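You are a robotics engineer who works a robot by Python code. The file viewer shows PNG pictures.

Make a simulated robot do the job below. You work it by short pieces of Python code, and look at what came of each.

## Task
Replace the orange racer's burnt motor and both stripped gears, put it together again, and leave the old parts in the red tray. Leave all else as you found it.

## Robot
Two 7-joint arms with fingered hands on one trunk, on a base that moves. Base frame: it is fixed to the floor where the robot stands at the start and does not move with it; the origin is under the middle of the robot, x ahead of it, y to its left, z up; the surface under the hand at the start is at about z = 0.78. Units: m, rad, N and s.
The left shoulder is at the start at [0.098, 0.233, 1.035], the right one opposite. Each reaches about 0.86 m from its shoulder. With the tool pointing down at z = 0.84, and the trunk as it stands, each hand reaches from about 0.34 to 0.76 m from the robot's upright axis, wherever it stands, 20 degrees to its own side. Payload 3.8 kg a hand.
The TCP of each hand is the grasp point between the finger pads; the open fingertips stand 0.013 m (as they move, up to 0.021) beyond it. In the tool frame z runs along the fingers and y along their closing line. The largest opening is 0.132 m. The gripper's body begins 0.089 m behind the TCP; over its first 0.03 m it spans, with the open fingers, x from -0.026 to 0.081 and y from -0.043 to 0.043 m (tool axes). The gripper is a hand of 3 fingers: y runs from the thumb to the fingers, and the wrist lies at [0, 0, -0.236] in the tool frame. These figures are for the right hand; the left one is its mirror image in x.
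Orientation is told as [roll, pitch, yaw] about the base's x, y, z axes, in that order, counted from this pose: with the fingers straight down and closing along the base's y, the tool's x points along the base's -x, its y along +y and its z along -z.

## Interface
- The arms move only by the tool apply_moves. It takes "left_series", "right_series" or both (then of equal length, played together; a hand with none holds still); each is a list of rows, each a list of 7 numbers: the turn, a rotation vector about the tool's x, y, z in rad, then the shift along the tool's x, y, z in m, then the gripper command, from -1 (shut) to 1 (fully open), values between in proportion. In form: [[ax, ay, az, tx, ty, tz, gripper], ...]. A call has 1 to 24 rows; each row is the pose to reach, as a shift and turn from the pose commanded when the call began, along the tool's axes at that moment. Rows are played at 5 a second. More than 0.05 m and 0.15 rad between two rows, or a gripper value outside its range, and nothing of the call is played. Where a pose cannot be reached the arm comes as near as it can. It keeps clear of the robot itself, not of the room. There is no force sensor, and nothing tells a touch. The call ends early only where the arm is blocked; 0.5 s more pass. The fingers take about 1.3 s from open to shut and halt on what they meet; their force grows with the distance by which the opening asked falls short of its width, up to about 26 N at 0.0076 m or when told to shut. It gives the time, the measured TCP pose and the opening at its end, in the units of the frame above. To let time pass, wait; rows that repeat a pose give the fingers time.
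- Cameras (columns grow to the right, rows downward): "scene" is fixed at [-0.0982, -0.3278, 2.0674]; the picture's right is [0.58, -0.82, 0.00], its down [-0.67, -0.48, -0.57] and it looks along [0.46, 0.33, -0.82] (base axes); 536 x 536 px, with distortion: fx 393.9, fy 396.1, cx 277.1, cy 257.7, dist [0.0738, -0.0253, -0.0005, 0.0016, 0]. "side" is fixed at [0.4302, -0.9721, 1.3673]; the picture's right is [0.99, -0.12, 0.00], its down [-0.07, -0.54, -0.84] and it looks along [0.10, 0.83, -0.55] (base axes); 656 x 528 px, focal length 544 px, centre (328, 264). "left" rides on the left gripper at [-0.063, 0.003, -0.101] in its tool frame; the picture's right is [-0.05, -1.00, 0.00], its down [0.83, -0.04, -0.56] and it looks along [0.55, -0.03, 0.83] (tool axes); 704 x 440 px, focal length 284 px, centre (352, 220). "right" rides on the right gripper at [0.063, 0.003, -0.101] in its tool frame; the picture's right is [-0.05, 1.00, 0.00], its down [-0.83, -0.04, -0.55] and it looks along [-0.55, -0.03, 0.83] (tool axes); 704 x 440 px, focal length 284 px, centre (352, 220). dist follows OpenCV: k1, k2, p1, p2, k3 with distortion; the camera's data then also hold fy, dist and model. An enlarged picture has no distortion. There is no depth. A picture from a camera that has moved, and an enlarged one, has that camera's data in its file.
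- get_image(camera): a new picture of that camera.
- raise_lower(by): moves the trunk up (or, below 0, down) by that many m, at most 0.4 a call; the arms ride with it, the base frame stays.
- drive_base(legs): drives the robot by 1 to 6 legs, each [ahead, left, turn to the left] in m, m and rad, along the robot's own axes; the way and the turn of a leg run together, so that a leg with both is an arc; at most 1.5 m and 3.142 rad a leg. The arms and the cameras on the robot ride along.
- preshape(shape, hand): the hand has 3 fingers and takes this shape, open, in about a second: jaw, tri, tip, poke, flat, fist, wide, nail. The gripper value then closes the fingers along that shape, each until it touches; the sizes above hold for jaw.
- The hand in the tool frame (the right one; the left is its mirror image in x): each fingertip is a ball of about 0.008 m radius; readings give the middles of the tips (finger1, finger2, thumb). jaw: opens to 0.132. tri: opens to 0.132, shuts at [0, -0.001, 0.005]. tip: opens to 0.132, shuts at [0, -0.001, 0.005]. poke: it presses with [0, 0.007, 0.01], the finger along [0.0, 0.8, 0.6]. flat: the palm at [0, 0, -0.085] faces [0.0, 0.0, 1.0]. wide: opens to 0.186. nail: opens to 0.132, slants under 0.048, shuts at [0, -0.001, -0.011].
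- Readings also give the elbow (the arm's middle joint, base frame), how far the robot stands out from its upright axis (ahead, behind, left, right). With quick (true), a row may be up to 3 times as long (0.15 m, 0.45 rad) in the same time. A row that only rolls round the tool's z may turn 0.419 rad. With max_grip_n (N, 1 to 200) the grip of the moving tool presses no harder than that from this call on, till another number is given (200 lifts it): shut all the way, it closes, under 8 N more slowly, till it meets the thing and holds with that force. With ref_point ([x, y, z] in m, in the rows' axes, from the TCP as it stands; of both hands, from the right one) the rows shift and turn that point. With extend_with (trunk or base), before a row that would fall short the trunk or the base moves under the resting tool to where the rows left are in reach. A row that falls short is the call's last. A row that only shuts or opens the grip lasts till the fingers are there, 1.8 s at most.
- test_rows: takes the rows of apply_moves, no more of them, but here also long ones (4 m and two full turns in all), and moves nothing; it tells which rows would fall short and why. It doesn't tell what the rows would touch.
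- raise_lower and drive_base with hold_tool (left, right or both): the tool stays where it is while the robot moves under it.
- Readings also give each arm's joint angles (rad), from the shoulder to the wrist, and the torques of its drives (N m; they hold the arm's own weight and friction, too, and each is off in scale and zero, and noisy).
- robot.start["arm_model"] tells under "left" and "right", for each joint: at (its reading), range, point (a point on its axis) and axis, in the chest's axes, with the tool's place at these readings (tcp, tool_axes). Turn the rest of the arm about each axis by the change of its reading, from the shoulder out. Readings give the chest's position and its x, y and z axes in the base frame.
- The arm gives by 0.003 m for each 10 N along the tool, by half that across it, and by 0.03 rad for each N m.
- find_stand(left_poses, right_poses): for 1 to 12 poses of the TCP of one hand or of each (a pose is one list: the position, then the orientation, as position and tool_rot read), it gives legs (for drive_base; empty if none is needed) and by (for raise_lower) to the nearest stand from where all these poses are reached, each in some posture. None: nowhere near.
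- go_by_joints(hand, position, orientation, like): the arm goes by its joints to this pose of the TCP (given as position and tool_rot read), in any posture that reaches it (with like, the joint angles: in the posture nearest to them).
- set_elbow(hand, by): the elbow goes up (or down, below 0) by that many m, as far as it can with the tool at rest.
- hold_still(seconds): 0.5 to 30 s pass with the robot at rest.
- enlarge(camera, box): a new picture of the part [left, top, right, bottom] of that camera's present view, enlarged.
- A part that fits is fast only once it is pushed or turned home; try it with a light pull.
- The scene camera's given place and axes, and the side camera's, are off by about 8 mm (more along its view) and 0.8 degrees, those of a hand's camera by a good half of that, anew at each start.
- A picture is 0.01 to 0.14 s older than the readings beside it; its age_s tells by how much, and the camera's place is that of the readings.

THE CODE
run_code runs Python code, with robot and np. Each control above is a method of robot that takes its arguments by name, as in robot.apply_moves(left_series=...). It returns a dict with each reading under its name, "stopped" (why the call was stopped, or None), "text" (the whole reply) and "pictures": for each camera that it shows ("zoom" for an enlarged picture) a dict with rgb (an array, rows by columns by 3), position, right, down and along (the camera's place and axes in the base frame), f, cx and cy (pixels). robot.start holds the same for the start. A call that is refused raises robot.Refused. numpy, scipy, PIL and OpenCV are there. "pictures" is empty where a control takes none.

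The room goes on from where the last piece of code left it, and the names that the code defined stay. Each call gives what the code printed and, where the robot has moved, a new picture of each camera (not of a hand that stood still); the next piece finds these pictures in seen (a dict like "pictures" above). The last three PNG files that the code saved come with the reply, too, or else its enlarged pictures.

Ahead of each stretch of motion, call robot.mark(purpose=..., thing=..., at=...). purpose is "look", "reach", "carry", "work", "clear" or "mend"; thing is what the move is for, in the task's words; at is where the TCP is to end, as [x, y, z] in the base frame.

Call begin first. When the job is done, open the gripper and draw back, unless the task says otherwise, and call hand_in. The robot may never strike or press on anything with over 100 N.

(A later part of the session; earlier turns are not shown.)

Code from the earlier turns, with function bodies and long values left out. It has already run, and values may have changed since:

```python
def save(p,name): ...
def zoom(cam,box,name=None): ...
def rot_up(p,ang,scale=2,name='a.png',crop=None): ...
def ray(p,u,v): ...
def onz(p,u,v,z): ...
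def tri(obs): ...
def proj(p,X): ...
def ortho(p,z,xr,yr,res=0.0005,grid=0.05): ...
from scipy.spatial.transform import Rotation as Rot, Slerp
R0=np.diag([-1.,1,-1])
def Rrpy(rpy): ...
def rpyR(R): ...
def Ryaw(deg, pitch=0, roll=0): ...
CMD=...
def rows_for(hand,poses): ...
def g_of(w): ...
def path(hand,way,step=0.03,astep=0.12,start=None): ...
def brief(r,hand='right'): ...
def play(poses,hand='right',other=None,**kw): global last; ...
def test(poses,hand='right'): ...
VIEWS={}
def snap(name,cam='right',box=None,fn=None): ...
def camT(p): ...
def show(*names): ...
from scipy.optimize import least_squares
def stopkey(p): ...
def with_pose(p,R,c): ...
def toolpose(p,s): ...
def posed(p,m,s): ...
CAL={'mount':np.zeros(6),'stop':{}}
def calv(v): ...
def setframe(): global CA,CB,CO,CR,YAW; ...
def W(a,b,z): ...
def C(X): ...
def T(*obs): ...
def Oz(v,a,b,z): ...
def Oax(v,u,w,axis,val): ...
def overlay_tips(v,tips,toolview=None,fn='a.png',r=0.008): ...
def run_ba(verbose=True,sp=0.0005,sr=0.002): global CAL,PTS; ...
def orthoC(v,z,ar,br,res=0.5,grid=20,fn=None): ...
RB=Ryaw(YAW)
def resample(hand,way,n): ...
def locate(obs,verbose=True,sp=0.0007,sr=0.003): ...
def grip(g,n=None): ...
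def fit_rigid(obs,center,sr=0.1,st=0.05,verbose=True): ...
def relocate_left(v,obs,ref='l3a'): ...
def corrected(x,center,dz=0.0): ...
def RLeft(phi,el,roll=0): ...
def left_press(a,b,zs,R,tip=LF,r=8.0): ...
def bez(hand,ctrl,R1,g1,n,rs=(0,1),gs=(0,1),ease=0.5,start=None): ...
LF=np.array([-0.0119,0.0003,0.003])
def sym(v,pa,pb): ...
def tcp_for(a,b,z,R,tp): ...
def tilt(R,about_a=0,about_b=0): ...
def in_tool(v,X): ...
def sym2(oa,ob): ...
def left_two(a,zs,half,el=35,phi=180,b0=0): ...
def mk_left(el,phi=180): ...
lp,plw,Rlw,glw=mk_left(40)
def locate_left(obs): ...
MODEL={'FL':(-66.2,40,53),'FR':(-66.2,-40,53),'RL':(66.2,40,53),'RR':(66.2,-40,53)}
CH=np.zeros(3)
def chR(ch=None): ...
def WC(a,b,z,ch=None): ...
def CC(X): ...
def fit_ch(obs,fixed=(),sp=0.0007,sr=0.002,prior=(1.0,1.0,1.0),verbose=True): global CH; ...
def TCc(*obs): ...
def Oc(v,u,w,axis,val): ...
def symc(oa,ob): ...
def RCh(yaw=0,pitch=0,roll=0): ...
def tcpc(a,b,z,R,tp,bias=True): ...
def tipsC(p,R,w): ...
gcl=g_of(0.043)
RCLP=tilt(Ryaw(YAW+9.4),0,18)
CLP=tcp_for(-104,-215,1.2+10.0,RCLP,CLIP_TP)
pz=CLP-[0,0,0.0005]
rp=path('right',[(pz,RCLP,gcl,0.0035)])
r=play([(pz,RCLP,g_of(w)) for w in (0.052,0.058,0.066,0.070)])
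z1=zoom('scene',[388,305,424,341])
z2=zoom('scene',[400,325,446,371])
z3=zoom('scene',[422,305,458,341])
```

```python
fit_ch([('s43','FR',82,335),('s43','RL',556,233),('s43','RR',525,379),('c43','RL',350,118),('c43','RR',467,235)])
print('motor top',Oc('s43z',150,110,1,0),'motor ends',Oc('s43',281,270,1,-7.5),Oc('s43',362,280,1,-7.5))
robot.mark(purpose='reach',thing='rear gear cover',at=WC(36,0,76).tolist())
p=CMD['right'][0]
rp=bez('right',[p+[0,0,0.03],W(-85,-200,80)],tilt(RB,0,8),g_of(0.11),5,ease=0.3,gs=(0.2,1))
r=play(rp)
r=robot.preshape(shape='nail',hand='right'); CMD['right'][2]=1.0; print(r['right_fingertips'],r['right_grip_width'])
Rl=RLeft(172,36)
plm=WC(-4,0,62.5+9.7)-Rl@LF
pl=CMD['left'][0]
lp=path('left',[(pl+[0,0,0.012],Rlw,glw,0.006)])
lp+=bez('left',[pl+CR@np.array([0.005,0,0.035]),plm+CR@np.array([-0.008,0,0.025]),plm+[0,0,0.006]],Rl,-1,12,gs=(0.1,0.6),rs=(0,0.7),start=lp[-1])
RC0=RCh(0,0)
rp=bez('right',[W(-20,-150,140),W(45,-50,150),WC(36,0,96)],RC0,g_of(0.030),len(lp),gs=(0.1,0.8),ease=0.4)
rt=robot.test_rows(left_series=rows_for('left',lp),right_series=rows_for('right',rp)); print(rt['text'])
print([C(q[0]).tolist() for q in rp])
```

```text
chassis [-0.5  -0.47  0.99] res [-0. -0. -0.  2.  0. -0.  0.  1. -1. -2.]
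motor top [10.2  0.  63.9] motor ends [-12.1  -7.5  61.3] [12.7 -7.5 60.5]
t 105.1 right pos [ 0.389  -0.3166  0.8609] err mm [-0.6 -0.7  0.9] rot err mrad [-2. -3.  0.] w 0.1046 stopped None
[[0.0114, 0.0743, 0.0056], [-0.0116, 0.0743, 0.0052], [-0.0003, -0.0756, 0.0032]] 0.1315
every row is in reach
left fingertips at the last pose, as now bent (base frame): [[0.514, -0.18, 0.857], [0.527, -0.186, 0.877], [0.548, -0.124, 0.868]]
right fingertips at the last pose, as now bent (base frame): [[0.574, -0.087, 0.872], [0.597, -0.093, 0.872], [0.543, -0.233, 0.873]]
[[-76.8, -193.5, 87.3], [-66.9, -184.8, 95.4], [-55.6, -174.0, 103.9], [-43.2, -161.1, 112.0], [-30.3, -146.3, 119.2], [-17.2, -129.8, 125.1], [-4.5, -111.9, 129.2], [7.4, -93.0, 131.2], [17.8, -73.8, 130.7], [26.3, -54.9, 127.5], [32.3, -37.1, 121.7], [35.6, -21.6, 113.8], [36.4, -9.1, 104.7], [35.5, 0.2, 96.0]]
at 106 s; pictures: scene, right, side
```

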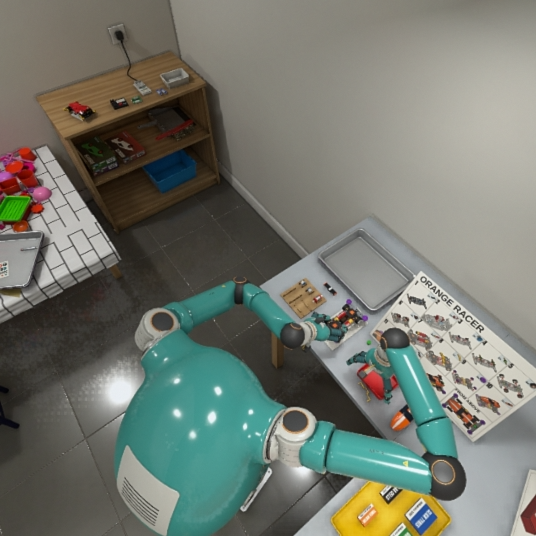

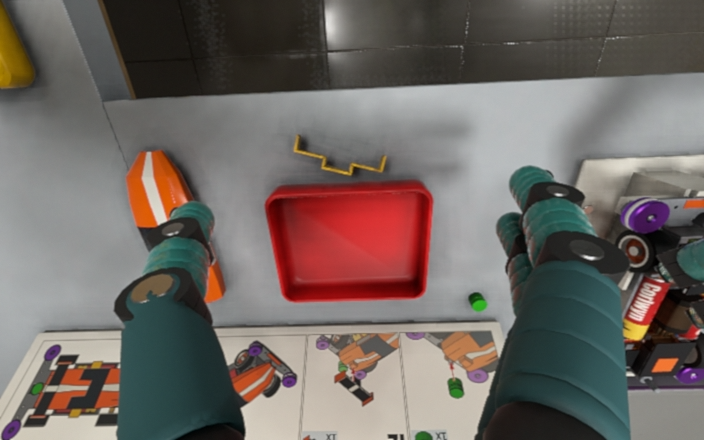

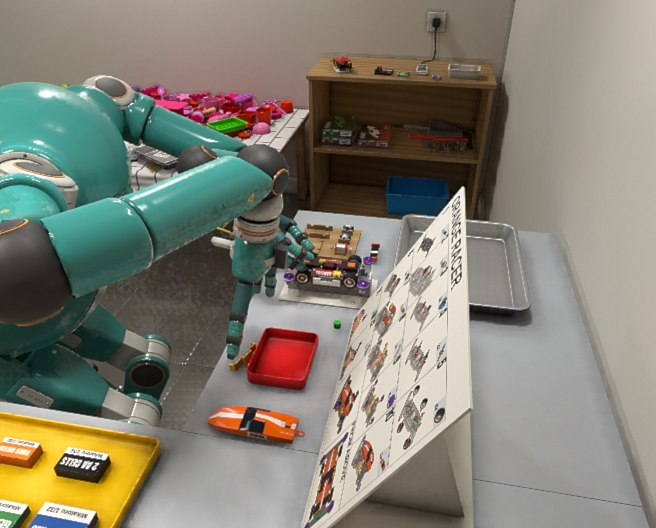

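```python
rp=bez('right',[W(10,-195,115),W(60,-70,150),WC(36,0,96)],RC0,g_of(0.030),len(lp),gs=(0,0.6),ease=0.3)
print([C(q[0]).tolist() for q in rp])
r=play(rp,other=lp); brief(r,'left'); print(r['right_fingertips'],r['left_fingertips'],r['left_joint angles'])
snap('r44','right',[235,110,475,260],'a.png'); snap('l44','left',[230,110,480,266],'b.png'); snap('s44','side',[290,205,380,290],'c.png')
```

```text
[[-71.0, -198.4, 85.3], [-55.5, -194.3, 91.4], [-39.1, -187.1, 98.0], [-22.9, -176.7, 104.8], [-7.5, -163.0, 111.1], [6.4, -146.4, 116.6], [18.3, -127.6, 120.8], [28.0, -107.3, 123.3], [35.1, -86.2, 123.8], [39.6, -65.2, 122.0], [41.6, -45.2, 117.9], [41.2, -27.3, 111.8], [38.9, -12.0, 104.2], [35.5, 0.2, 96.0]]
t 109.8 right pos [ 0.5638 -0.1613  0.8774] err mm [-0.9 -0.1  1.4] rot err mrad [ 2.  3. -0.] w 0.0296 stopped None
t 109.8 left pos [ 0.531  -0.1519  0.8699] err mm [ 0.4 -0.4  0.3] rot err mrad [-3.  3.  5.] w 0.0 stopped None
[[0.0122, 0.0222, -0.0096], [-0.012, 0.0226, -0.0113], [0.0, -0.0237, -0.0118]] [[-0.0126, 0.0026, 0.0033], [0.0124, 0.0008, 0.0039], [-0.0002, -0.0003, 0.0019]] [1.726, 0.36, -1.023, 1.927, -2.77, 1.623, 2.752]
at 110 s; pictures: scene, right, left, side, a.png, b.png, c.png
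```

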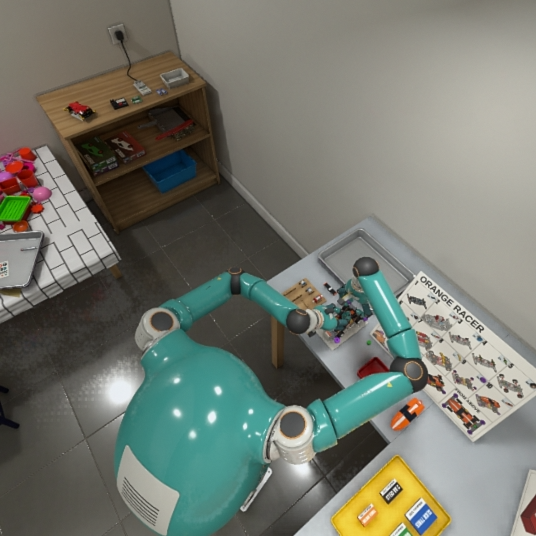

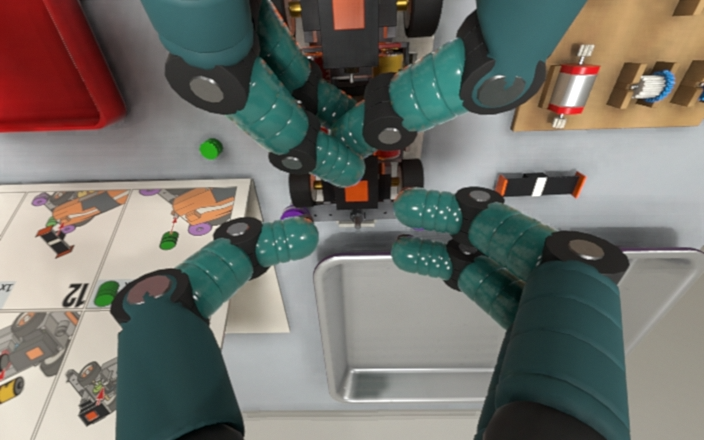

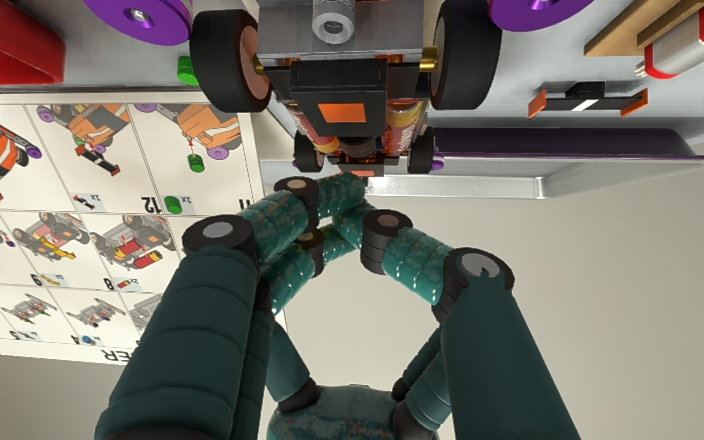

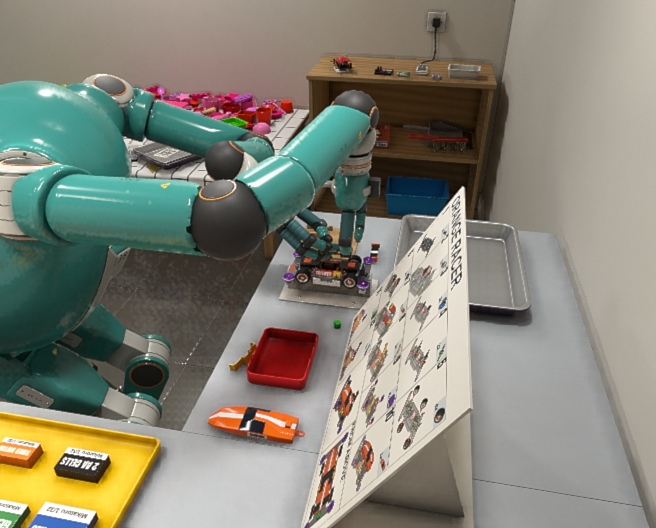

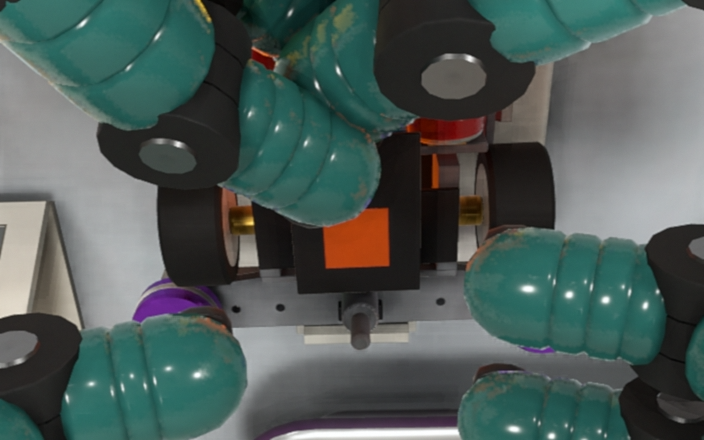

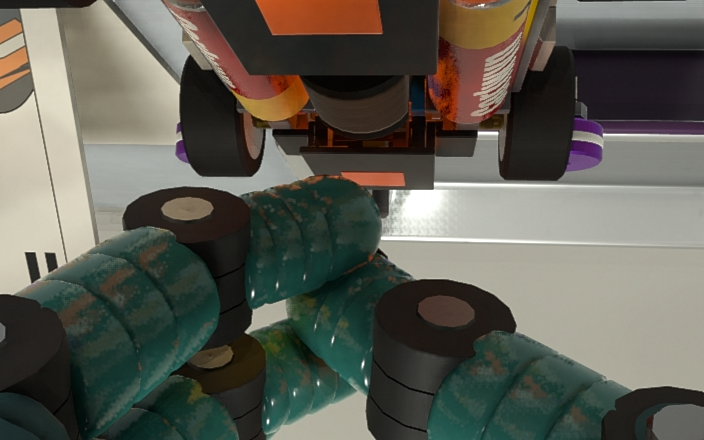

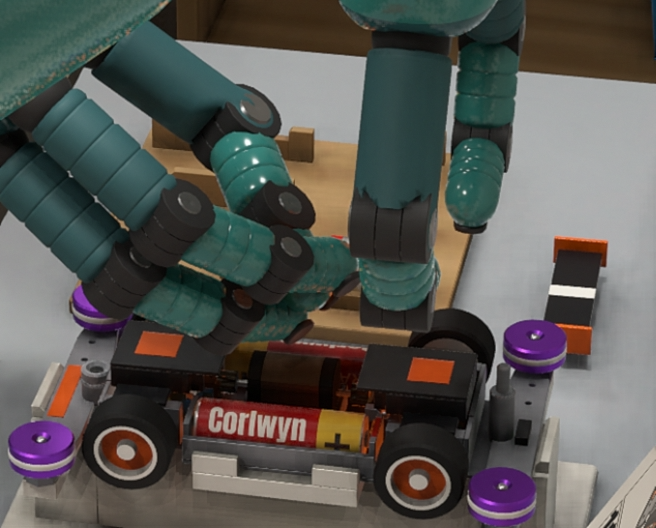

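```python
def tool_ray(v,u,w):
    p=VIEWS[v]; q=posed(p,CAL['mount'],np.zeros(6)); pt,Rt=toolpose(p,np.zeros(6)); o,d=ray(q,u,w)
    return Rt.T@(o-pt)*1000,Rt.T@d
def tool_x(v,u,w,x):
    o,d=tool_ray(v,u,w); return np.round(o+d*(x-o[0])/d[0],1)
snap('r44b','right',[110,170,330,308],'a.png'); snap('r44c','right',[385,160,625,310],'b.png'); snap('s44z','side',[335,215,375,260],'c.png')
for xo in (10,11.5,13):
    print('xo',xo)
    for v,uv,tip in [('r3t',(28,296),(-45,4.3)),('r4t',(80,292),(-35.2,4.1)),('r15t',(157,254),(-17.3,4.6)),('r18t',(223,255),(-6.2,2.5)),('r44',(15,349),(-23.7,-11.8))]:
        k=tool_x(v,*uv,xo); d=np.array(tip)-k[1:]; print(' thumb',v,k,'len',round(np.hypot(*d),1),'slant',round(np.degrees(np.arctan2(d[0],d[1]))))
    for v,uv,tip in [('r4t',(680,193),(33.9,5)),('r15t',(587,154),(16.3,5.5)),('r18t',(505,157),(3.2,3.8))]:
        k=tool_x(v,*uv,12.2+xo*0.9); d=np.array(tip)-k[1:]; print(' f1',v,k,'len',round(np.hypot(*d),1),'slant',round(np.degrees(np.arctan2(-d[0],d[1]))))
```

```text
xo 10
 thumb r3t [ 10.  -48.  -17.8] len 22.3 slant 8
 thumb r4t [ 10.  -40.3 -17.2] len 21.9 slant 13
 thumb r15t [ 10.  -26.4 -15.6] len 22.2 slant 24
 thumb r18t [ 10.  -17.1 -16.5] len 21.9 slant 30
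 thumb r44 [ 10.  -42.3 -18.9] len 19.9 slant 69
 f1 r4t [ 21.2  47.1 -14.5] len 23.5 slant 34
 f1 r15t [ 21.2  31.9 -12.6] len 23.9 slant 41
 f1 r18t [ 21.2  21.2 -12.5] len 24.3 slant 48
xo 11.5
 thumb r3t [ 11.5 -46.7 -20. ] len 24.4 slant 4
 thumb r4t [ 11.5 -39.2 -19.4] len 23.8 slant 10
 thumb r15t [ 11.5 -25.7 -17.9] len 24.0 slant 20
 thumb r18t [ 11.5 -16.6 -18.7] len 23.6 slant 26
 thumb r44 [ 11.5 -41.1 -21.1] len 19.7 slant 62
 f1 r4t [ 22.5  45.9 -17. ] len 25.1 slant 29
 f1 r15t [ 22.5  31.1 -15.1] len 25.4 slant 36
 f1 r18t [ 22.5  20.7 -15. ] len 25.7 slant 43
xo 13
 thumb r3t [ 13.  -45.5 -22.1] len 26.4 slant 1
 thumb r4t [ 13.  -38.1 -21.6] len 25.9 slant 6
 thumb r15t [ 13.  -25.  -20.1] len 25.9 slant 17
 thumb r18t [ 13.  -16.1 -20.9] len 25.4 slant 23
 thumb r44 [ 13.  -40.  -23.2] len 19.9 slant 55
 f1 r4t [ 23.9  44.7 -19.5] len 26.8 slant 24
 f1 r15t [ 23.9  30.3 -17.7] len 27.1 slant 31
 f1 r18t [ 23.9  20.2 -17.6] len 27.3 slant 38
at 110 s; pictures: a.png, b.png, c.png
```

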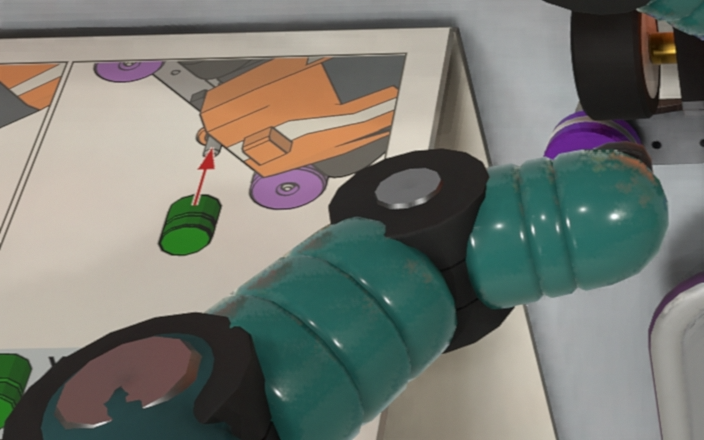

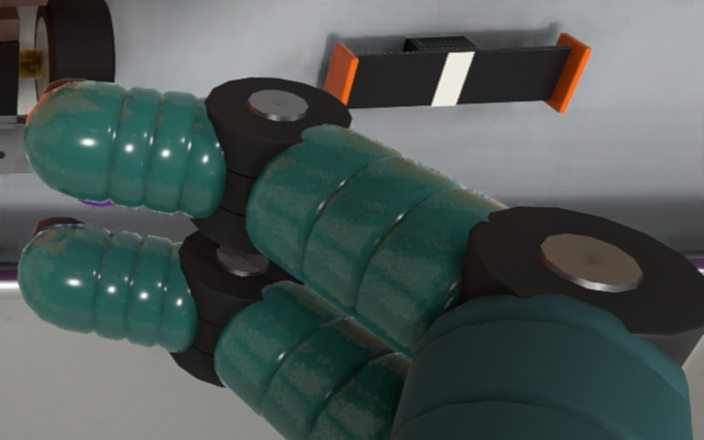

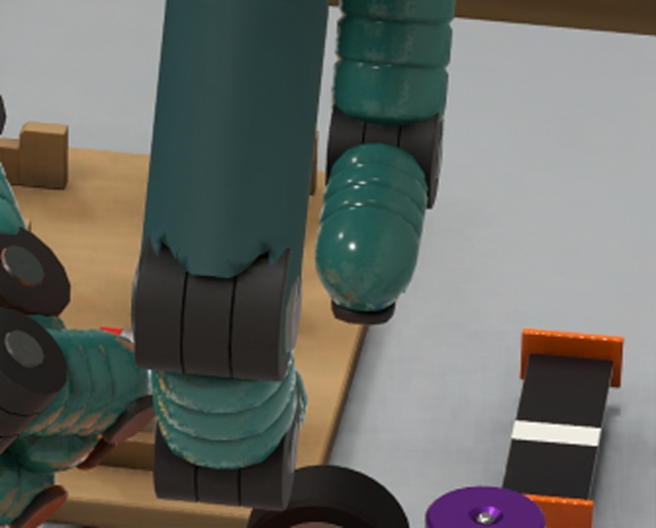

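```python
snap('r44d','right',[380,180,460,290],'a.png'); snap('r44e','right',[270,200,340,265],'b.png')
MODEL.update({'cRRr':(52,-11.8,62.7),'cRRl':(52,11.8,62.7),'cRFl':(20.4,11.8,62.7),'cRFr':(20.4,-11.8,62.7)})
fit_ch([('s44','FR',41,438),('s44','RL',535,338),('s44','RR',502,486),('r44','cRRr',298,293),('r44','cRRl',419,289),('r44','cRFl',420,132),('r44',(61,0,66.8),360,339)])
print('f2 nail corner',tool_x('r44c',37,229,-7.6),tool_x('r44c',45,219,-7.4),'f1',tool_x('r44c',38,97,16.8),tool_x('r44c',52,81,17),'thumb',tool_x('r44b',651,162,5),tool_x('r44b',638,144,5.3))
pt,Rt=toolpose(VIEWS['r44'],CAL['stop'][stopkey(VIEWS['r44'])])
for uv in [(334,312),(363,322),(394,312),(368,258)]:
    o,d=ray(calv('s44z'),*uv); o=Rt.T@(o-pt)*1000; d=Rt.T@d
    print(uv,[np.round(o+d*(y-o[1])/d[1],1) for y in (15,17,22.5)])
```

```text
chassis [-0.42 -0.1   0.65] res [-1.  0.  0. -2.  0.  0. -0. -1. -0. -1.  0.  1. -0.  1.]
  right rot mrad [-0.1 -0.1 -0.3] shift [ 0.52 -0.64  0.25]
f2 nail corner [-7.6 18.6 -5.1] [-7.4 20.1 -2.9] f1 [16.8 17.3 -8.6] [17.  19.7 -4.6] thumb [  5.  -16.6  -7.8] [  5.3 -18.8  -3.9]
(334, 312) [array([-7.8, 15. , -6.9]), array([-7.6, 17. , -5.7]), array([-6.9, 22.5, -2.5])]
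(363, 322) [array([-12.2,  15. ,  -5.6]), array([-12. ,  17. ,  -4.4]), array([-11.4,  22.5,  -1.2])]
(394, 312) [array([-16.9,  15. ,  -7.8]), array([-16.7,  17. ,  -6.6]), array([-16.1,  22.5,  -3.4])]
(368, 258) [array([-12.6,  15. , -16.7]), array([-12.4,  17. , -15.6]), array([-11.8,  22.5, -12.4])]
at 110 s; pictures: a.png, b.png
```

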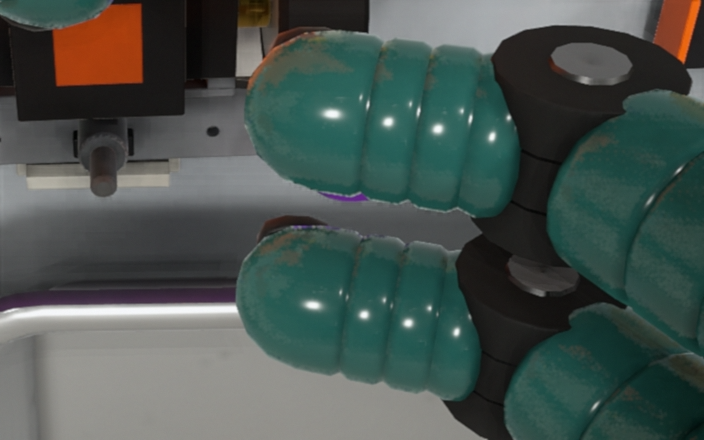

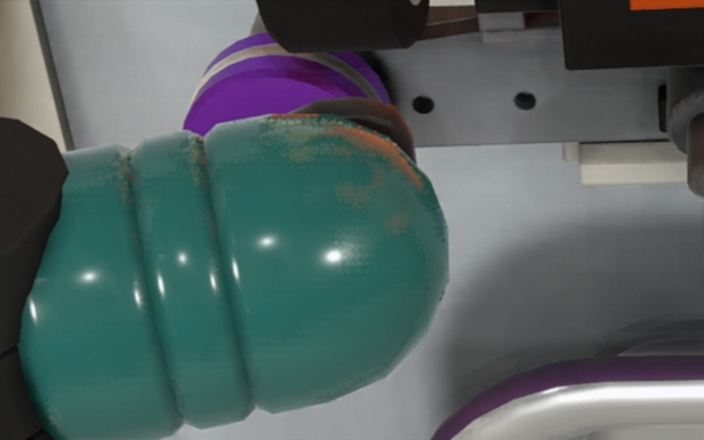

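```python
BIAS=np.array([0,0,0.0005])
RC0=RCh(0,0)
COVR=WC(35.5,0.5,56.6)-BIAS
robot.mark(purpose='reach',thing='rear gear cover',at=COVR.tolist())
g24=g_of(0.024)
rp=path('right',[(COVR+[0,0,0.010],RC0,g24,0.008),(COVR,RC0,g24,0.003)])
pl=CMD['left'][0]
lp=[(pl+(plm+CR@np.array([0,0.001,-0.005])-pl)*min(1,(i+1)/5),Rl,-1) for i in range(len(rp))]
r=play(rp,other=lp); brief(r,'left'); print(r['right_fingertips'],r['right_joint torques'],r['left_joint torques'])
NB=[255,150,455,275]
snap('r45','right',NB,'a.png'); snap('s45','side',[310,225,380,295],'b.png'); snap('l45','left',[250,110,460,241],'c.png')
```

```text
t 111.7 right pos [ 0.5633 -0.16    0.8377] err mm [-1.1  0.5  1.6] rot err mrad [2. 3. 6.] w 0.0246 stopped None
t 111.7 left pos [ 0.5311 -0.1526  0.8629] err mm [ 0.2 -2.   4.3] rot err mrad [-4. -1.  5.] w 0.0 stopped None
[[0.0116, 0.0192, -0.0113], [-0.012, 0.0199, -0.0111], [0.0002, -0.0211, -0.0113]] [11.15, 3.68, 5.23, 0.56, 0.05, 0.02, 0.06] [10.85, 2.84, 3.01, 0.35, -0.05, -0.01, -0.03]
at 112 s; pictures: scene, right, left, side, a.png, b.png, c.png
```

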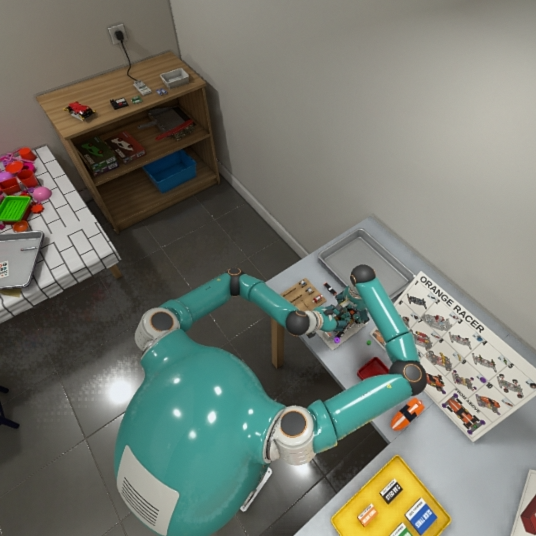

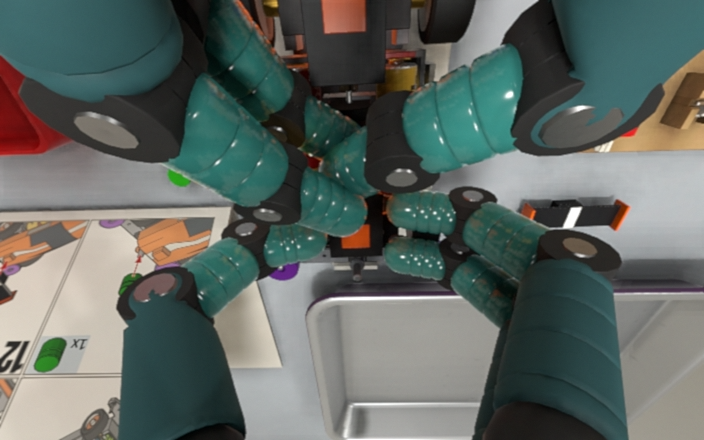

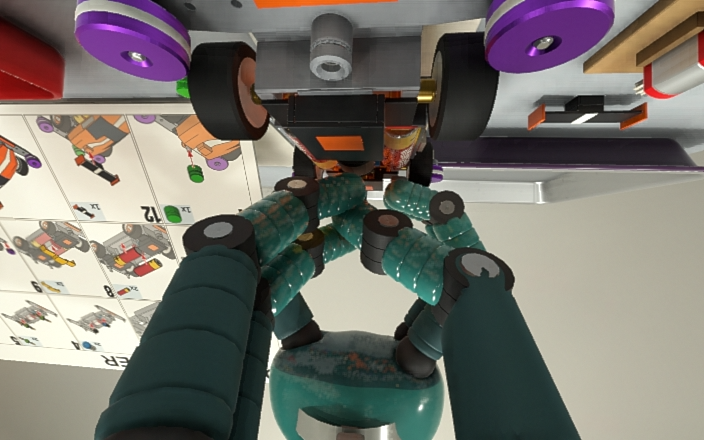

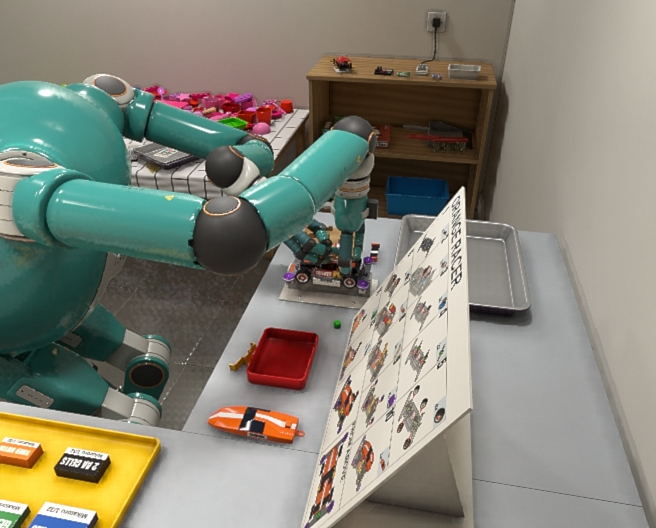

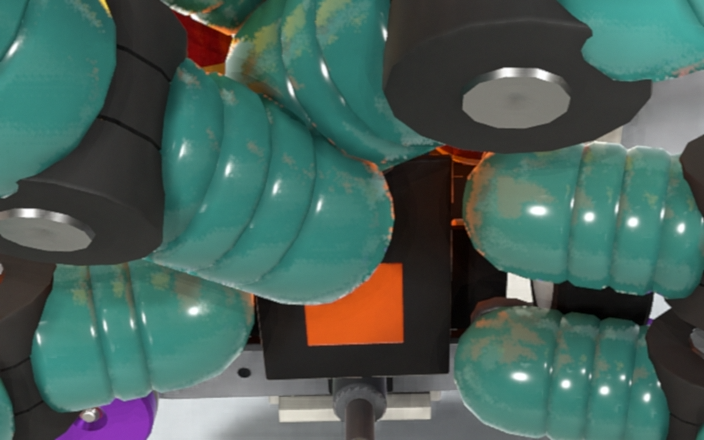

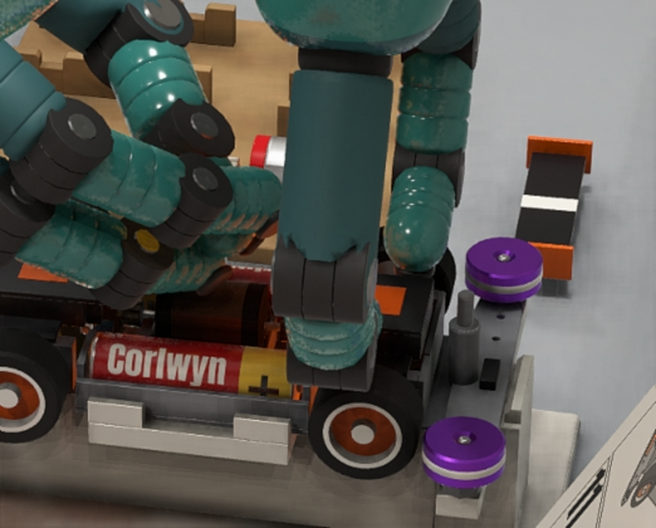

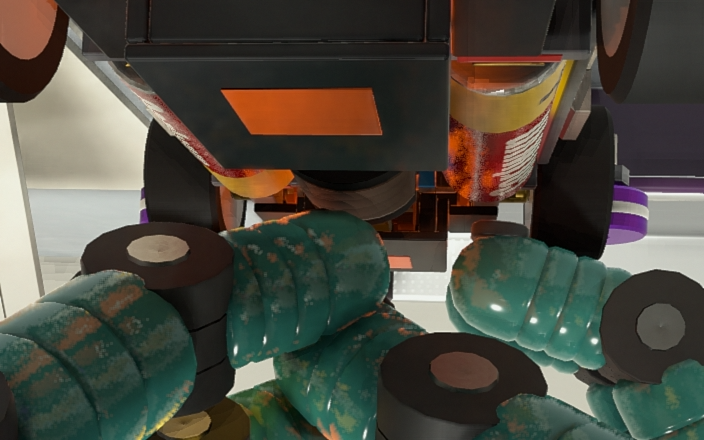

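```python
gcv=g_of(0.008)
pl=CMD['left'][0]
r=play([(COVR,RC0,gcv)]*5,other=[(pl-[0,0,u/1000],Rl,-1) for u in (1.5,3,4,4,4)],max_grip_n=20); brief(r,'left'); print(r['right_fingertips'],r['right_joint torques'],r['left_joint torques'])
snap('r46','right',NB,'a.png'); snap('s46','side',[310,225,380,295],'b.png'); snap('l46','left',[310,135,450,222],'c.png')
```

```text
t 113.3 right pos [ 0.5641 -0.1596  0.8376] err mm [-0.3  0.9  1.5] rot err mrad [-0. -1. -2.] w 0.0168 stopped None
t 113.3 left pos [ 0.5311 -0.1527  0.8627] err mm [ 0.2 -2.1  8.1] rot err mrad [-10.  -6.   2.] w 0.0 stopped None
[[0.0117, 0.0164, -0.0109], [-0.0122, 0.0169, -0.0109], [-0.0001, -0.0181, -0.0119]] [10.9, 3.69, 4.4, -0.62, -0.08, -0.17, 0.0] [8.72, 3.24, 1.61, -0.67, 0.85, 0.36, -0.01]
at 113 s; pictures: scene, right, side, a.png, b.png, c.png
```

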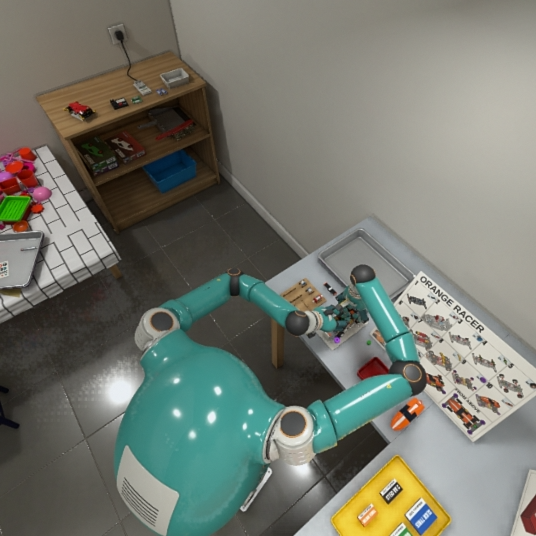

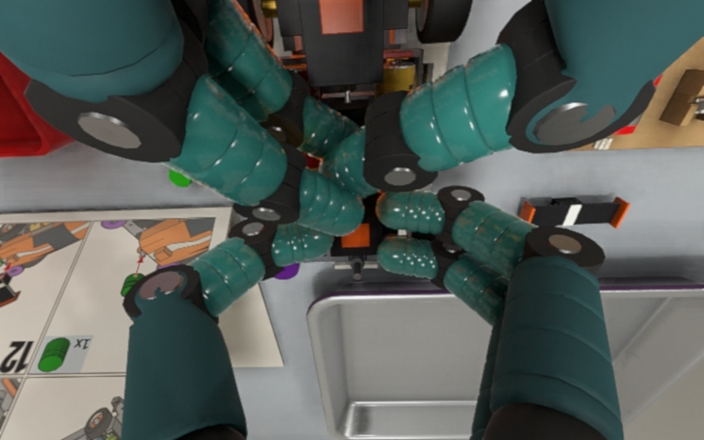

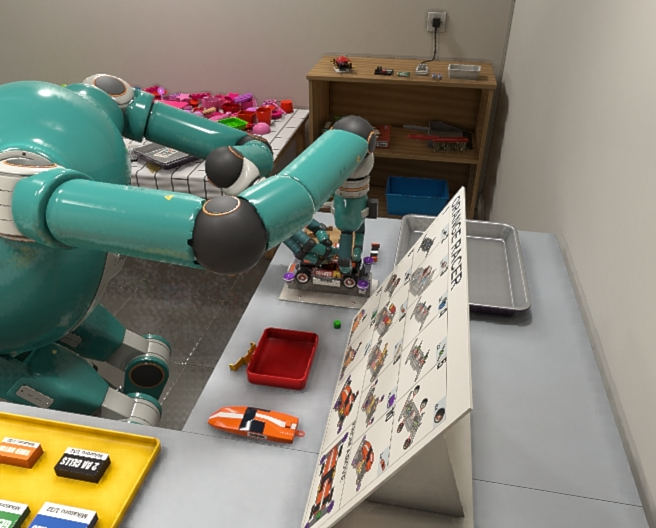

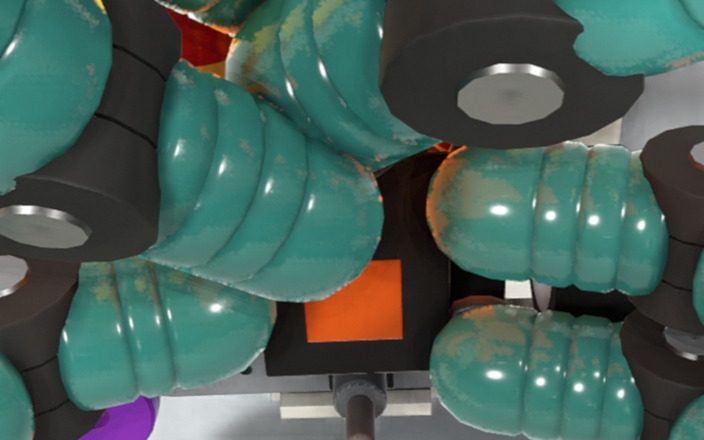

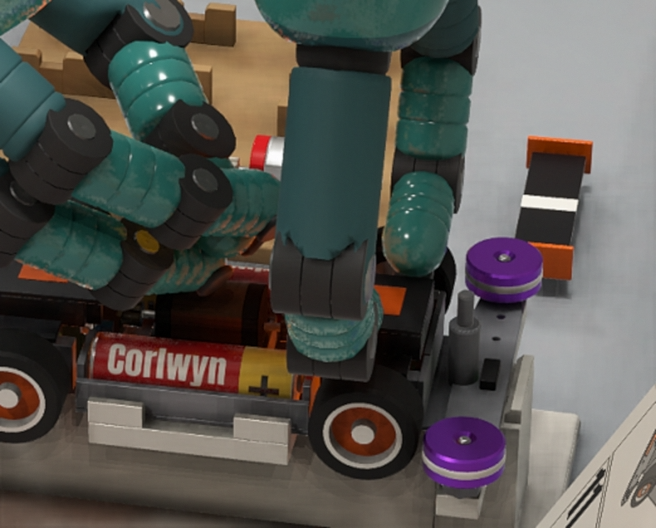

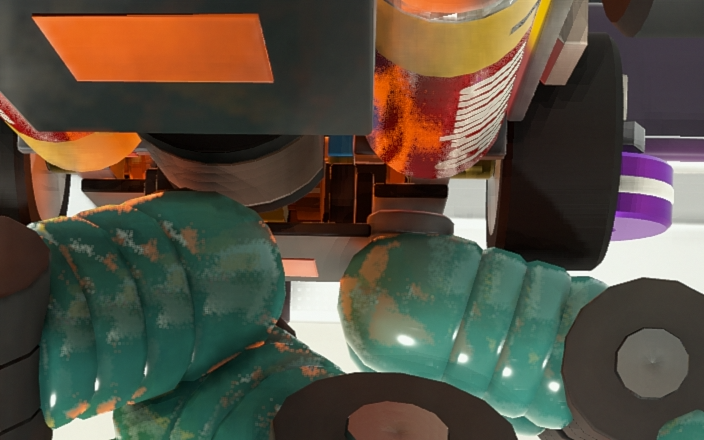

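```python
robot.mark(purpose='work',thing='rear gear cover, pulled off',at=(COVR+[0,0,0.015]).tolist())
pl=CMD['left'][0]
up=[0,0.8,1.6,2.6,3.6,5,7]
r=play([(COVR+[0,0,u/1000],RC0,gcv) for u in up],other=[(pl-[0,0,0.003*min(1,(i+1)/2)],Rl,-1) for i in range(len(up))]); brief(r,'left'); print(r['right_fingertips'],r['right_joint torques'],r['left_joint torques'])
snap('r47','right',NB,'a.png'); snap('s47','side',[310,225,380,295],'b.png'); snap('l47','left',[310,135,450,222],'c.png')
```

```text
t 115.9 right pos [ 0.5648 -0.1607  0.844 ] err mm [ 0.4 -0.2  0.9] rot err mrad [-0. -1. -2.] w 0.0075 stopped None
t 115.9 left pos [ 0.5312 -0.1531  0.8624] err mm [ 0.3 -2.5 10.8] rot err mrad [-13. -12.   3.] w 0.0 stopped None
[[0.0122, 0.0112, -0.0115], [-0.0111, 0.0121, -0.0122], [0.0, -0.0127, -0.012]] [11.04, 2.87, 5.14, -0.46, 0.03, 0.03, -0.04] [6.44, 3.09, 0.4, -1.42, 1.71, 0.74, 0.03]
at 116 s; pictures: scene, right, side, a.png, b.png, c.png
```

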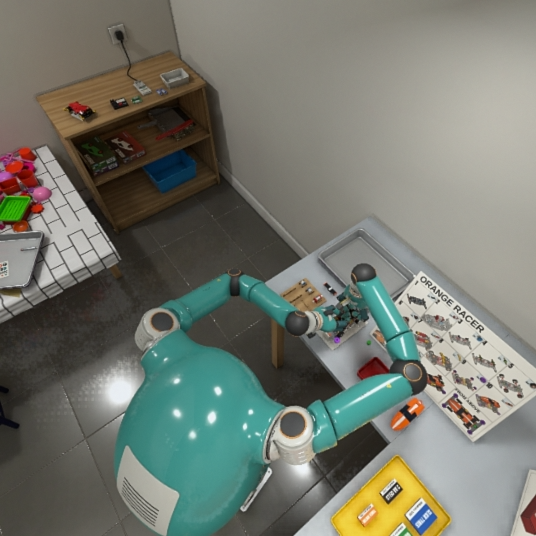

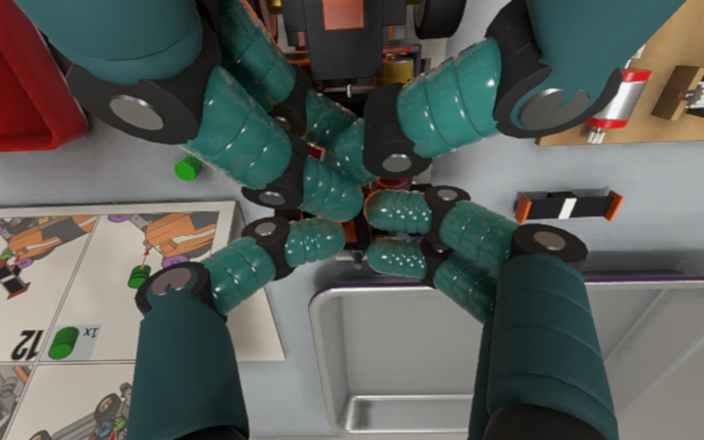

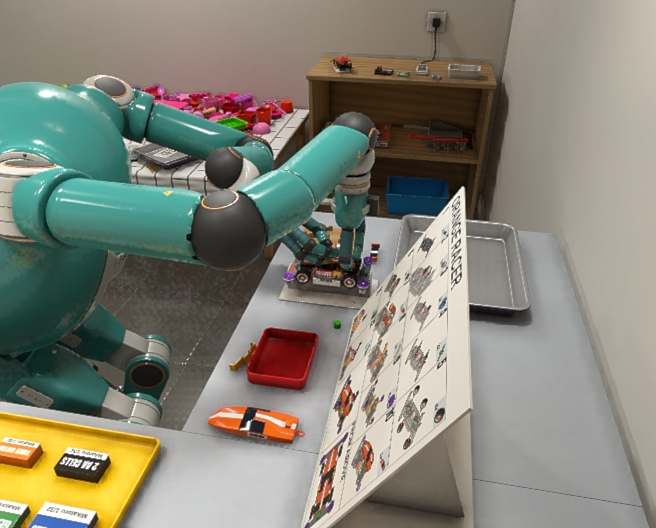

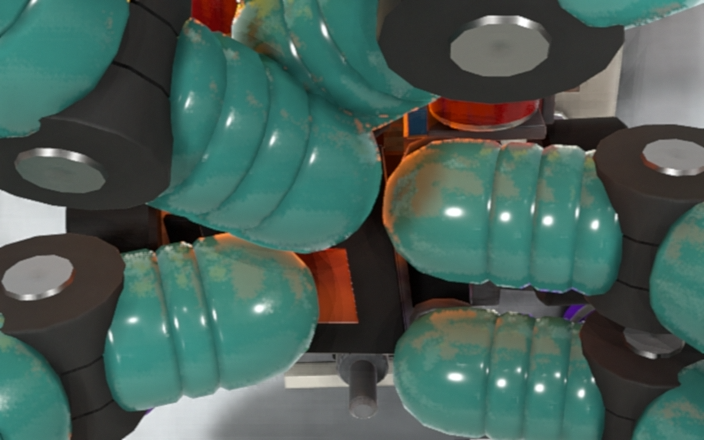

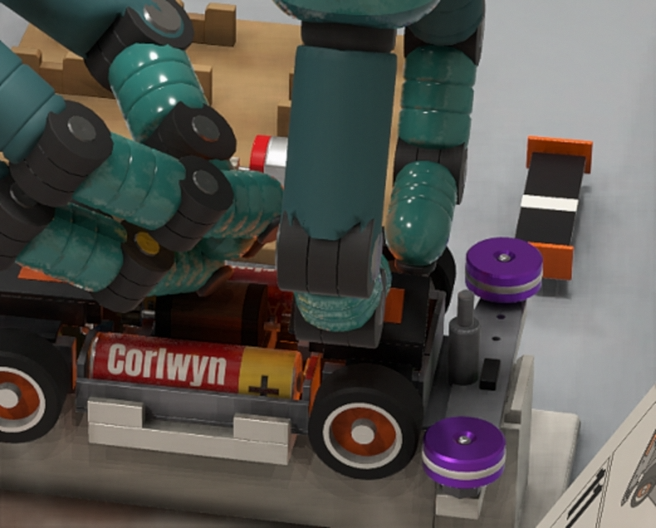

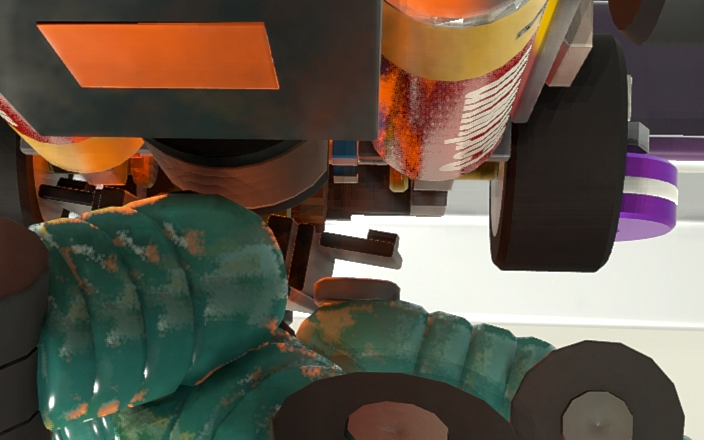

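```python
robot.mark(purpose='mend',thing='rear gear cover, gripped anew',at=COVR.tolist())
p=CMD['right'][0]
r=play([(p-[0,0,dz/1000],RC0,g_of(w)) for w,dz in [(0.012,0.7),(0.016,1.2),(0.020,1.2),(0.025,1.0),(0.030,0.5),(0.034,0)]]); print(r['right_fingertips'])
snap('r48','right',NB,'a.png'); snap('s48','side',[310,225,380,295],'b.png'); snap('l48','left',[290,135,450,235],'c.png')
```

```text
t 118.7 right pos [ 0.5646 -0.1605  0.8442] err mm [ 0.2 -0.   1.1] rot err mrad [-0. -1. -2.] w 0.0317 stopped None
[[0.012, 0.0246, -0.0092], [-0.012, 0.0251, -0.0097], [0.0001, -0.0267, -0.012]]
at 119 s; pictures: scene, right, side, a.png, b.png, c.png
```

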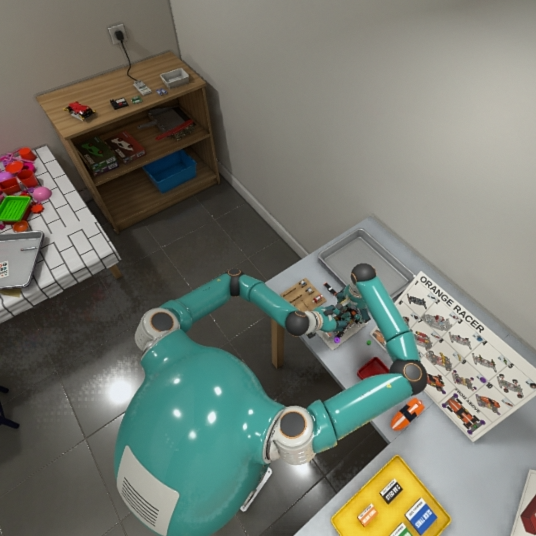

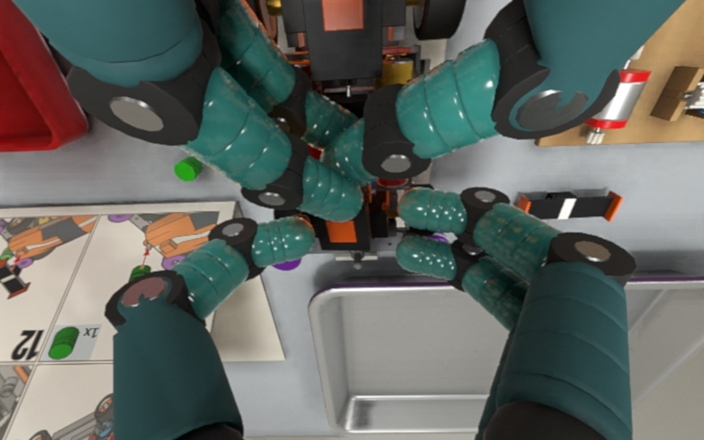

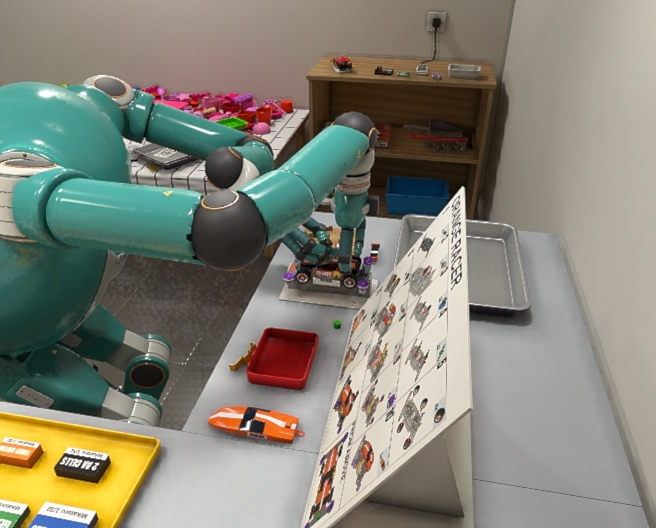

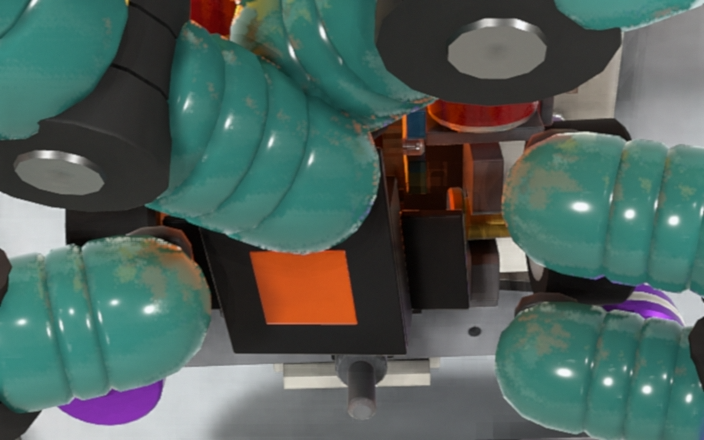

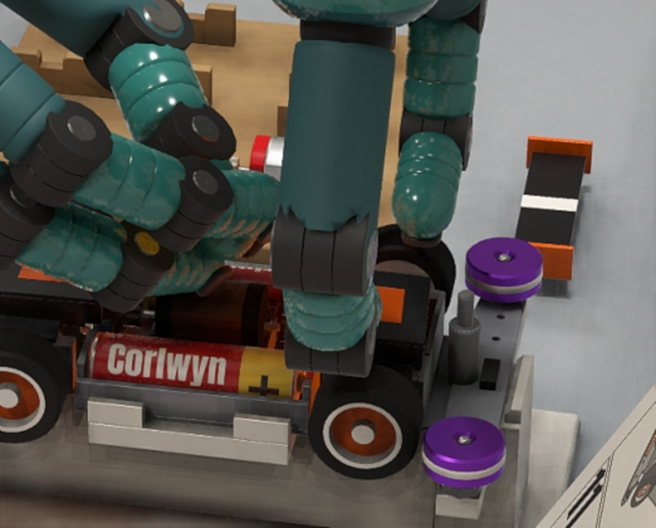

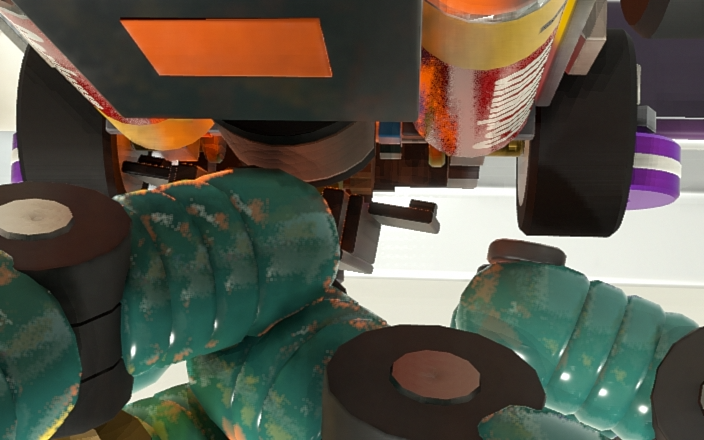

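```python
CHs=CH.copy(); CH=np.array([-0.61,-0.51,0.58])
print('sq',[Oc('r35c',*q,2,62.8) for q in [(326,208),(392,206),(391,257),(330,259)]])
print('wing',[Oc('r35c',*q,2,56.3) for q in [(459,178),(458,243),(259,188),(265,253)]])
print('Fsq',[Oc('r35a',*q,2,62.8) for q in [(308,257),(385,254),(387,334),(314,337)]],'Fcorn',[Oc('r35a',*q,2,62.7) for q in [(269,220),(421,211),(423,411),(288,418)]])
print('Fwing',[Oc('r35a',*q,2,56.3) for q in [(467,215),(466,317),(226,231),(234,331)]])
CH=CHs
fit_ch([('s48','RL',504,256),('s48','RR',463,439),('r48',(61,0,66.8),363,404),('r48',(67,18,43.3),475,331)],prior=(0.3,0.3,0.3))
COV={'RR':(52,-11.8,62.7),'RL':(52,11.8,62.7),'FL':(20.4,11.8,62.7),'FR':(20.4,-11.8,62.7),'s1':(34,-6,62.8),'s2':(34,6,62.8),'s3':(46,6,62.8),'s4':(46,-6,62.8)}
```

```text
sq [array([34.2, -6. , 62.8]), array([34.4,  6.5, 62.8]), array([46.9,  5.9, 62.8]), array([46.8, -6.1, 62.8])]
wing [array([33.2, 19.8, 56.3]), array([49.4, 19.8, 56.3]), array([ 33.5, -19.3,  56.3]), array([ 50. , -19.9,  56.3])]
Fsq [array([-46.4,  -6.1,  62.8]), array([-46.2,   6.2,  62.8]), array([-33.8,   6. ,  62.8]), array([-34. ,  -6.2,  62.8])] Fcorn [array([-52. , -11.6,  62.7]), array([-51.9,  12. ,  62.7]), array([-20.2,  11.9,  62.7]), array([-20.3, -12.1,  62.7])]
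Fwing [array([-50.1,  19.8,  56.3]), array([-34.2,  19.9,  56.3]), array([-50.1, -19.6,  56.3]), array([-34.2, -20.6,  56.3])]
chassis [-0.56  0.14  0.63] res [-0.  1.  0. -0. -0.  2.  0. -2.]
  right rot mrad [-0.3  0.7  0.4] shift [ 0.27 -0.77  0.81]
at 119 s; pictures: none, as the robot has not moved
```

```python
COV={'RR':(52,-11.9,62.7),'RL':(52,11.9,62.7),'FL':(20.3,11.9,62.7),'FR':(20.3,-11.9,62.7),'s1':(34,-6.1,62.8),'s2':(34,6.1,62.8),'s3':(46.4,6.1,62.8),'s4':(46.4,-6.1,62.8),'w1':(34,20,56.3),'w2':(50,20,56.3),'w3':(34,-20,56.3),'w4':(50,-20,56.3)}
def fit_part(obs,center,sr=0.5,st=0.05,x0=None):
    """obs (view, model xyz mm in chassis axes, u, v). Returns R (chassis axes), shift mm about center"""
    center=np.array(center,float)
    def f(x):
        R=Rot.from_rotvec(x[:3]).as_matrix()
        return np.concatenate([(proj(calv(v),WC(*(center+x[3:]*1000+R@(np.array(X)-center))))-[a,b])/1.2 for v,X,a,b in obs]+[x[:3]/sr,(x[3:]-(0 if x0 is None else x0[3:]))/st])
    sol=least_squares(f,np.zeros(6) if x0 is None else x0,x_scale=0.001); x=sol.x
    print('rot deg (a,b,z)',np.round(np.degrees(x[:3]),1),'centre',np.round(center+x[3:]*1000,2),'res',np.round(sol.fun[:-6]*1.2,0))
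    return Rot.from_rotvec(x[:3]).as_matrix(),center+x[3:]*1000
Rp,cp=fit_part([('r48',COV['RL'],405,353),('r48',COV['RR'],234,352),('r48',COV['s1'],251,250),('r48',COV['s2'],345,250),('r48',COV['s3'],357,324),('r48',COV['s4'],267,324),('r48',COV['w1'],465,211),('r48',COV['w2'],468,308),('s48',COV['s3'],405,289),('s48',COV['s4'],402,318)],(36,0,62.7))
for k in ('RR','RL','FL','FR','w1','w3'): print(k,np.round(cp+Rp@(np.array(COV[k])-[36,0,62.7]),1))
```

```text
rot deg (a,b,z) [6.9 5.2 4. ] centre [36.62 -6.8  66.76] res [ 2. -0. -2.  1. -1.  1.  2. -1.  1. -1. -0. -0. -2.  2.  1. -0. -1. -1. -2.  3.]
RR [ 53.3 -17.4  63.9]
RL [51.7  6.2 66.8]
FL [20.3  3.8 69.6]
FR [ 21.8 -19.8  66.7]
w1 [32.7 13.6 63. ]
w3 [ 35.3 -26.   58.2]
at 119 s; pictures: none, as the robot has not moved
```

```python
s=CAL['stop'][stopkey(VIEWS['r48'])]; OFF=s[3:].copy()
Rh=chR()@Rot.from_rotvec(np.radians([5,5.2,4])).as_matrix()@R0
G=WC(*cp)+Rh@np.array([0.0003,0.0004,0.0064])-OFF
print(CC(G))
g=g_of(0.028)
p=CMD['right'][0]
rp=path('right',[(np.r_[G[:2],p[2]+0.002],Rh,g,0.003),(G,Rh,g,0.002)])
r=play(rp); print(r['right_joint torques'])
gcv=g_of(0.012)
r=grip(gcv,8)
snap('r49','right',NB,'a.png'); snap('s49','side',[310,225,380,295],'b.png'); snap('l49','left',[290,135,450,235],'c.png')
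```

```text
[35.4 -5.1 59.7]
t 120.2 right pos [ 0.5622 -0.165   0.8399] err mm [-0.5  0.5  0.2] rot err mrad [ 3. -0.  4.] w 0.0271 stopped None
[10.82, 3.78, 5.06, 0.43, 0.11, 0.07, 0.07]
t 121.2 right pos [ 0.5621 -0.1654  0.8399] err mm [-0.6  0.1  0.2] rot err mrad [ 3. -0.  4.] w 0.018 stopped None
[[0.0122, 0.016, -0.0107], [-0.0115, 0.0157, -0.0109], [-0.0009, -0.0192, -0.0125]] [10.66, 3.6, 5.11, 0.11, 0.15, -0.04, -0.02]
at 121 s; pictures: scene, right, side, a.png, b.png, c.png
```

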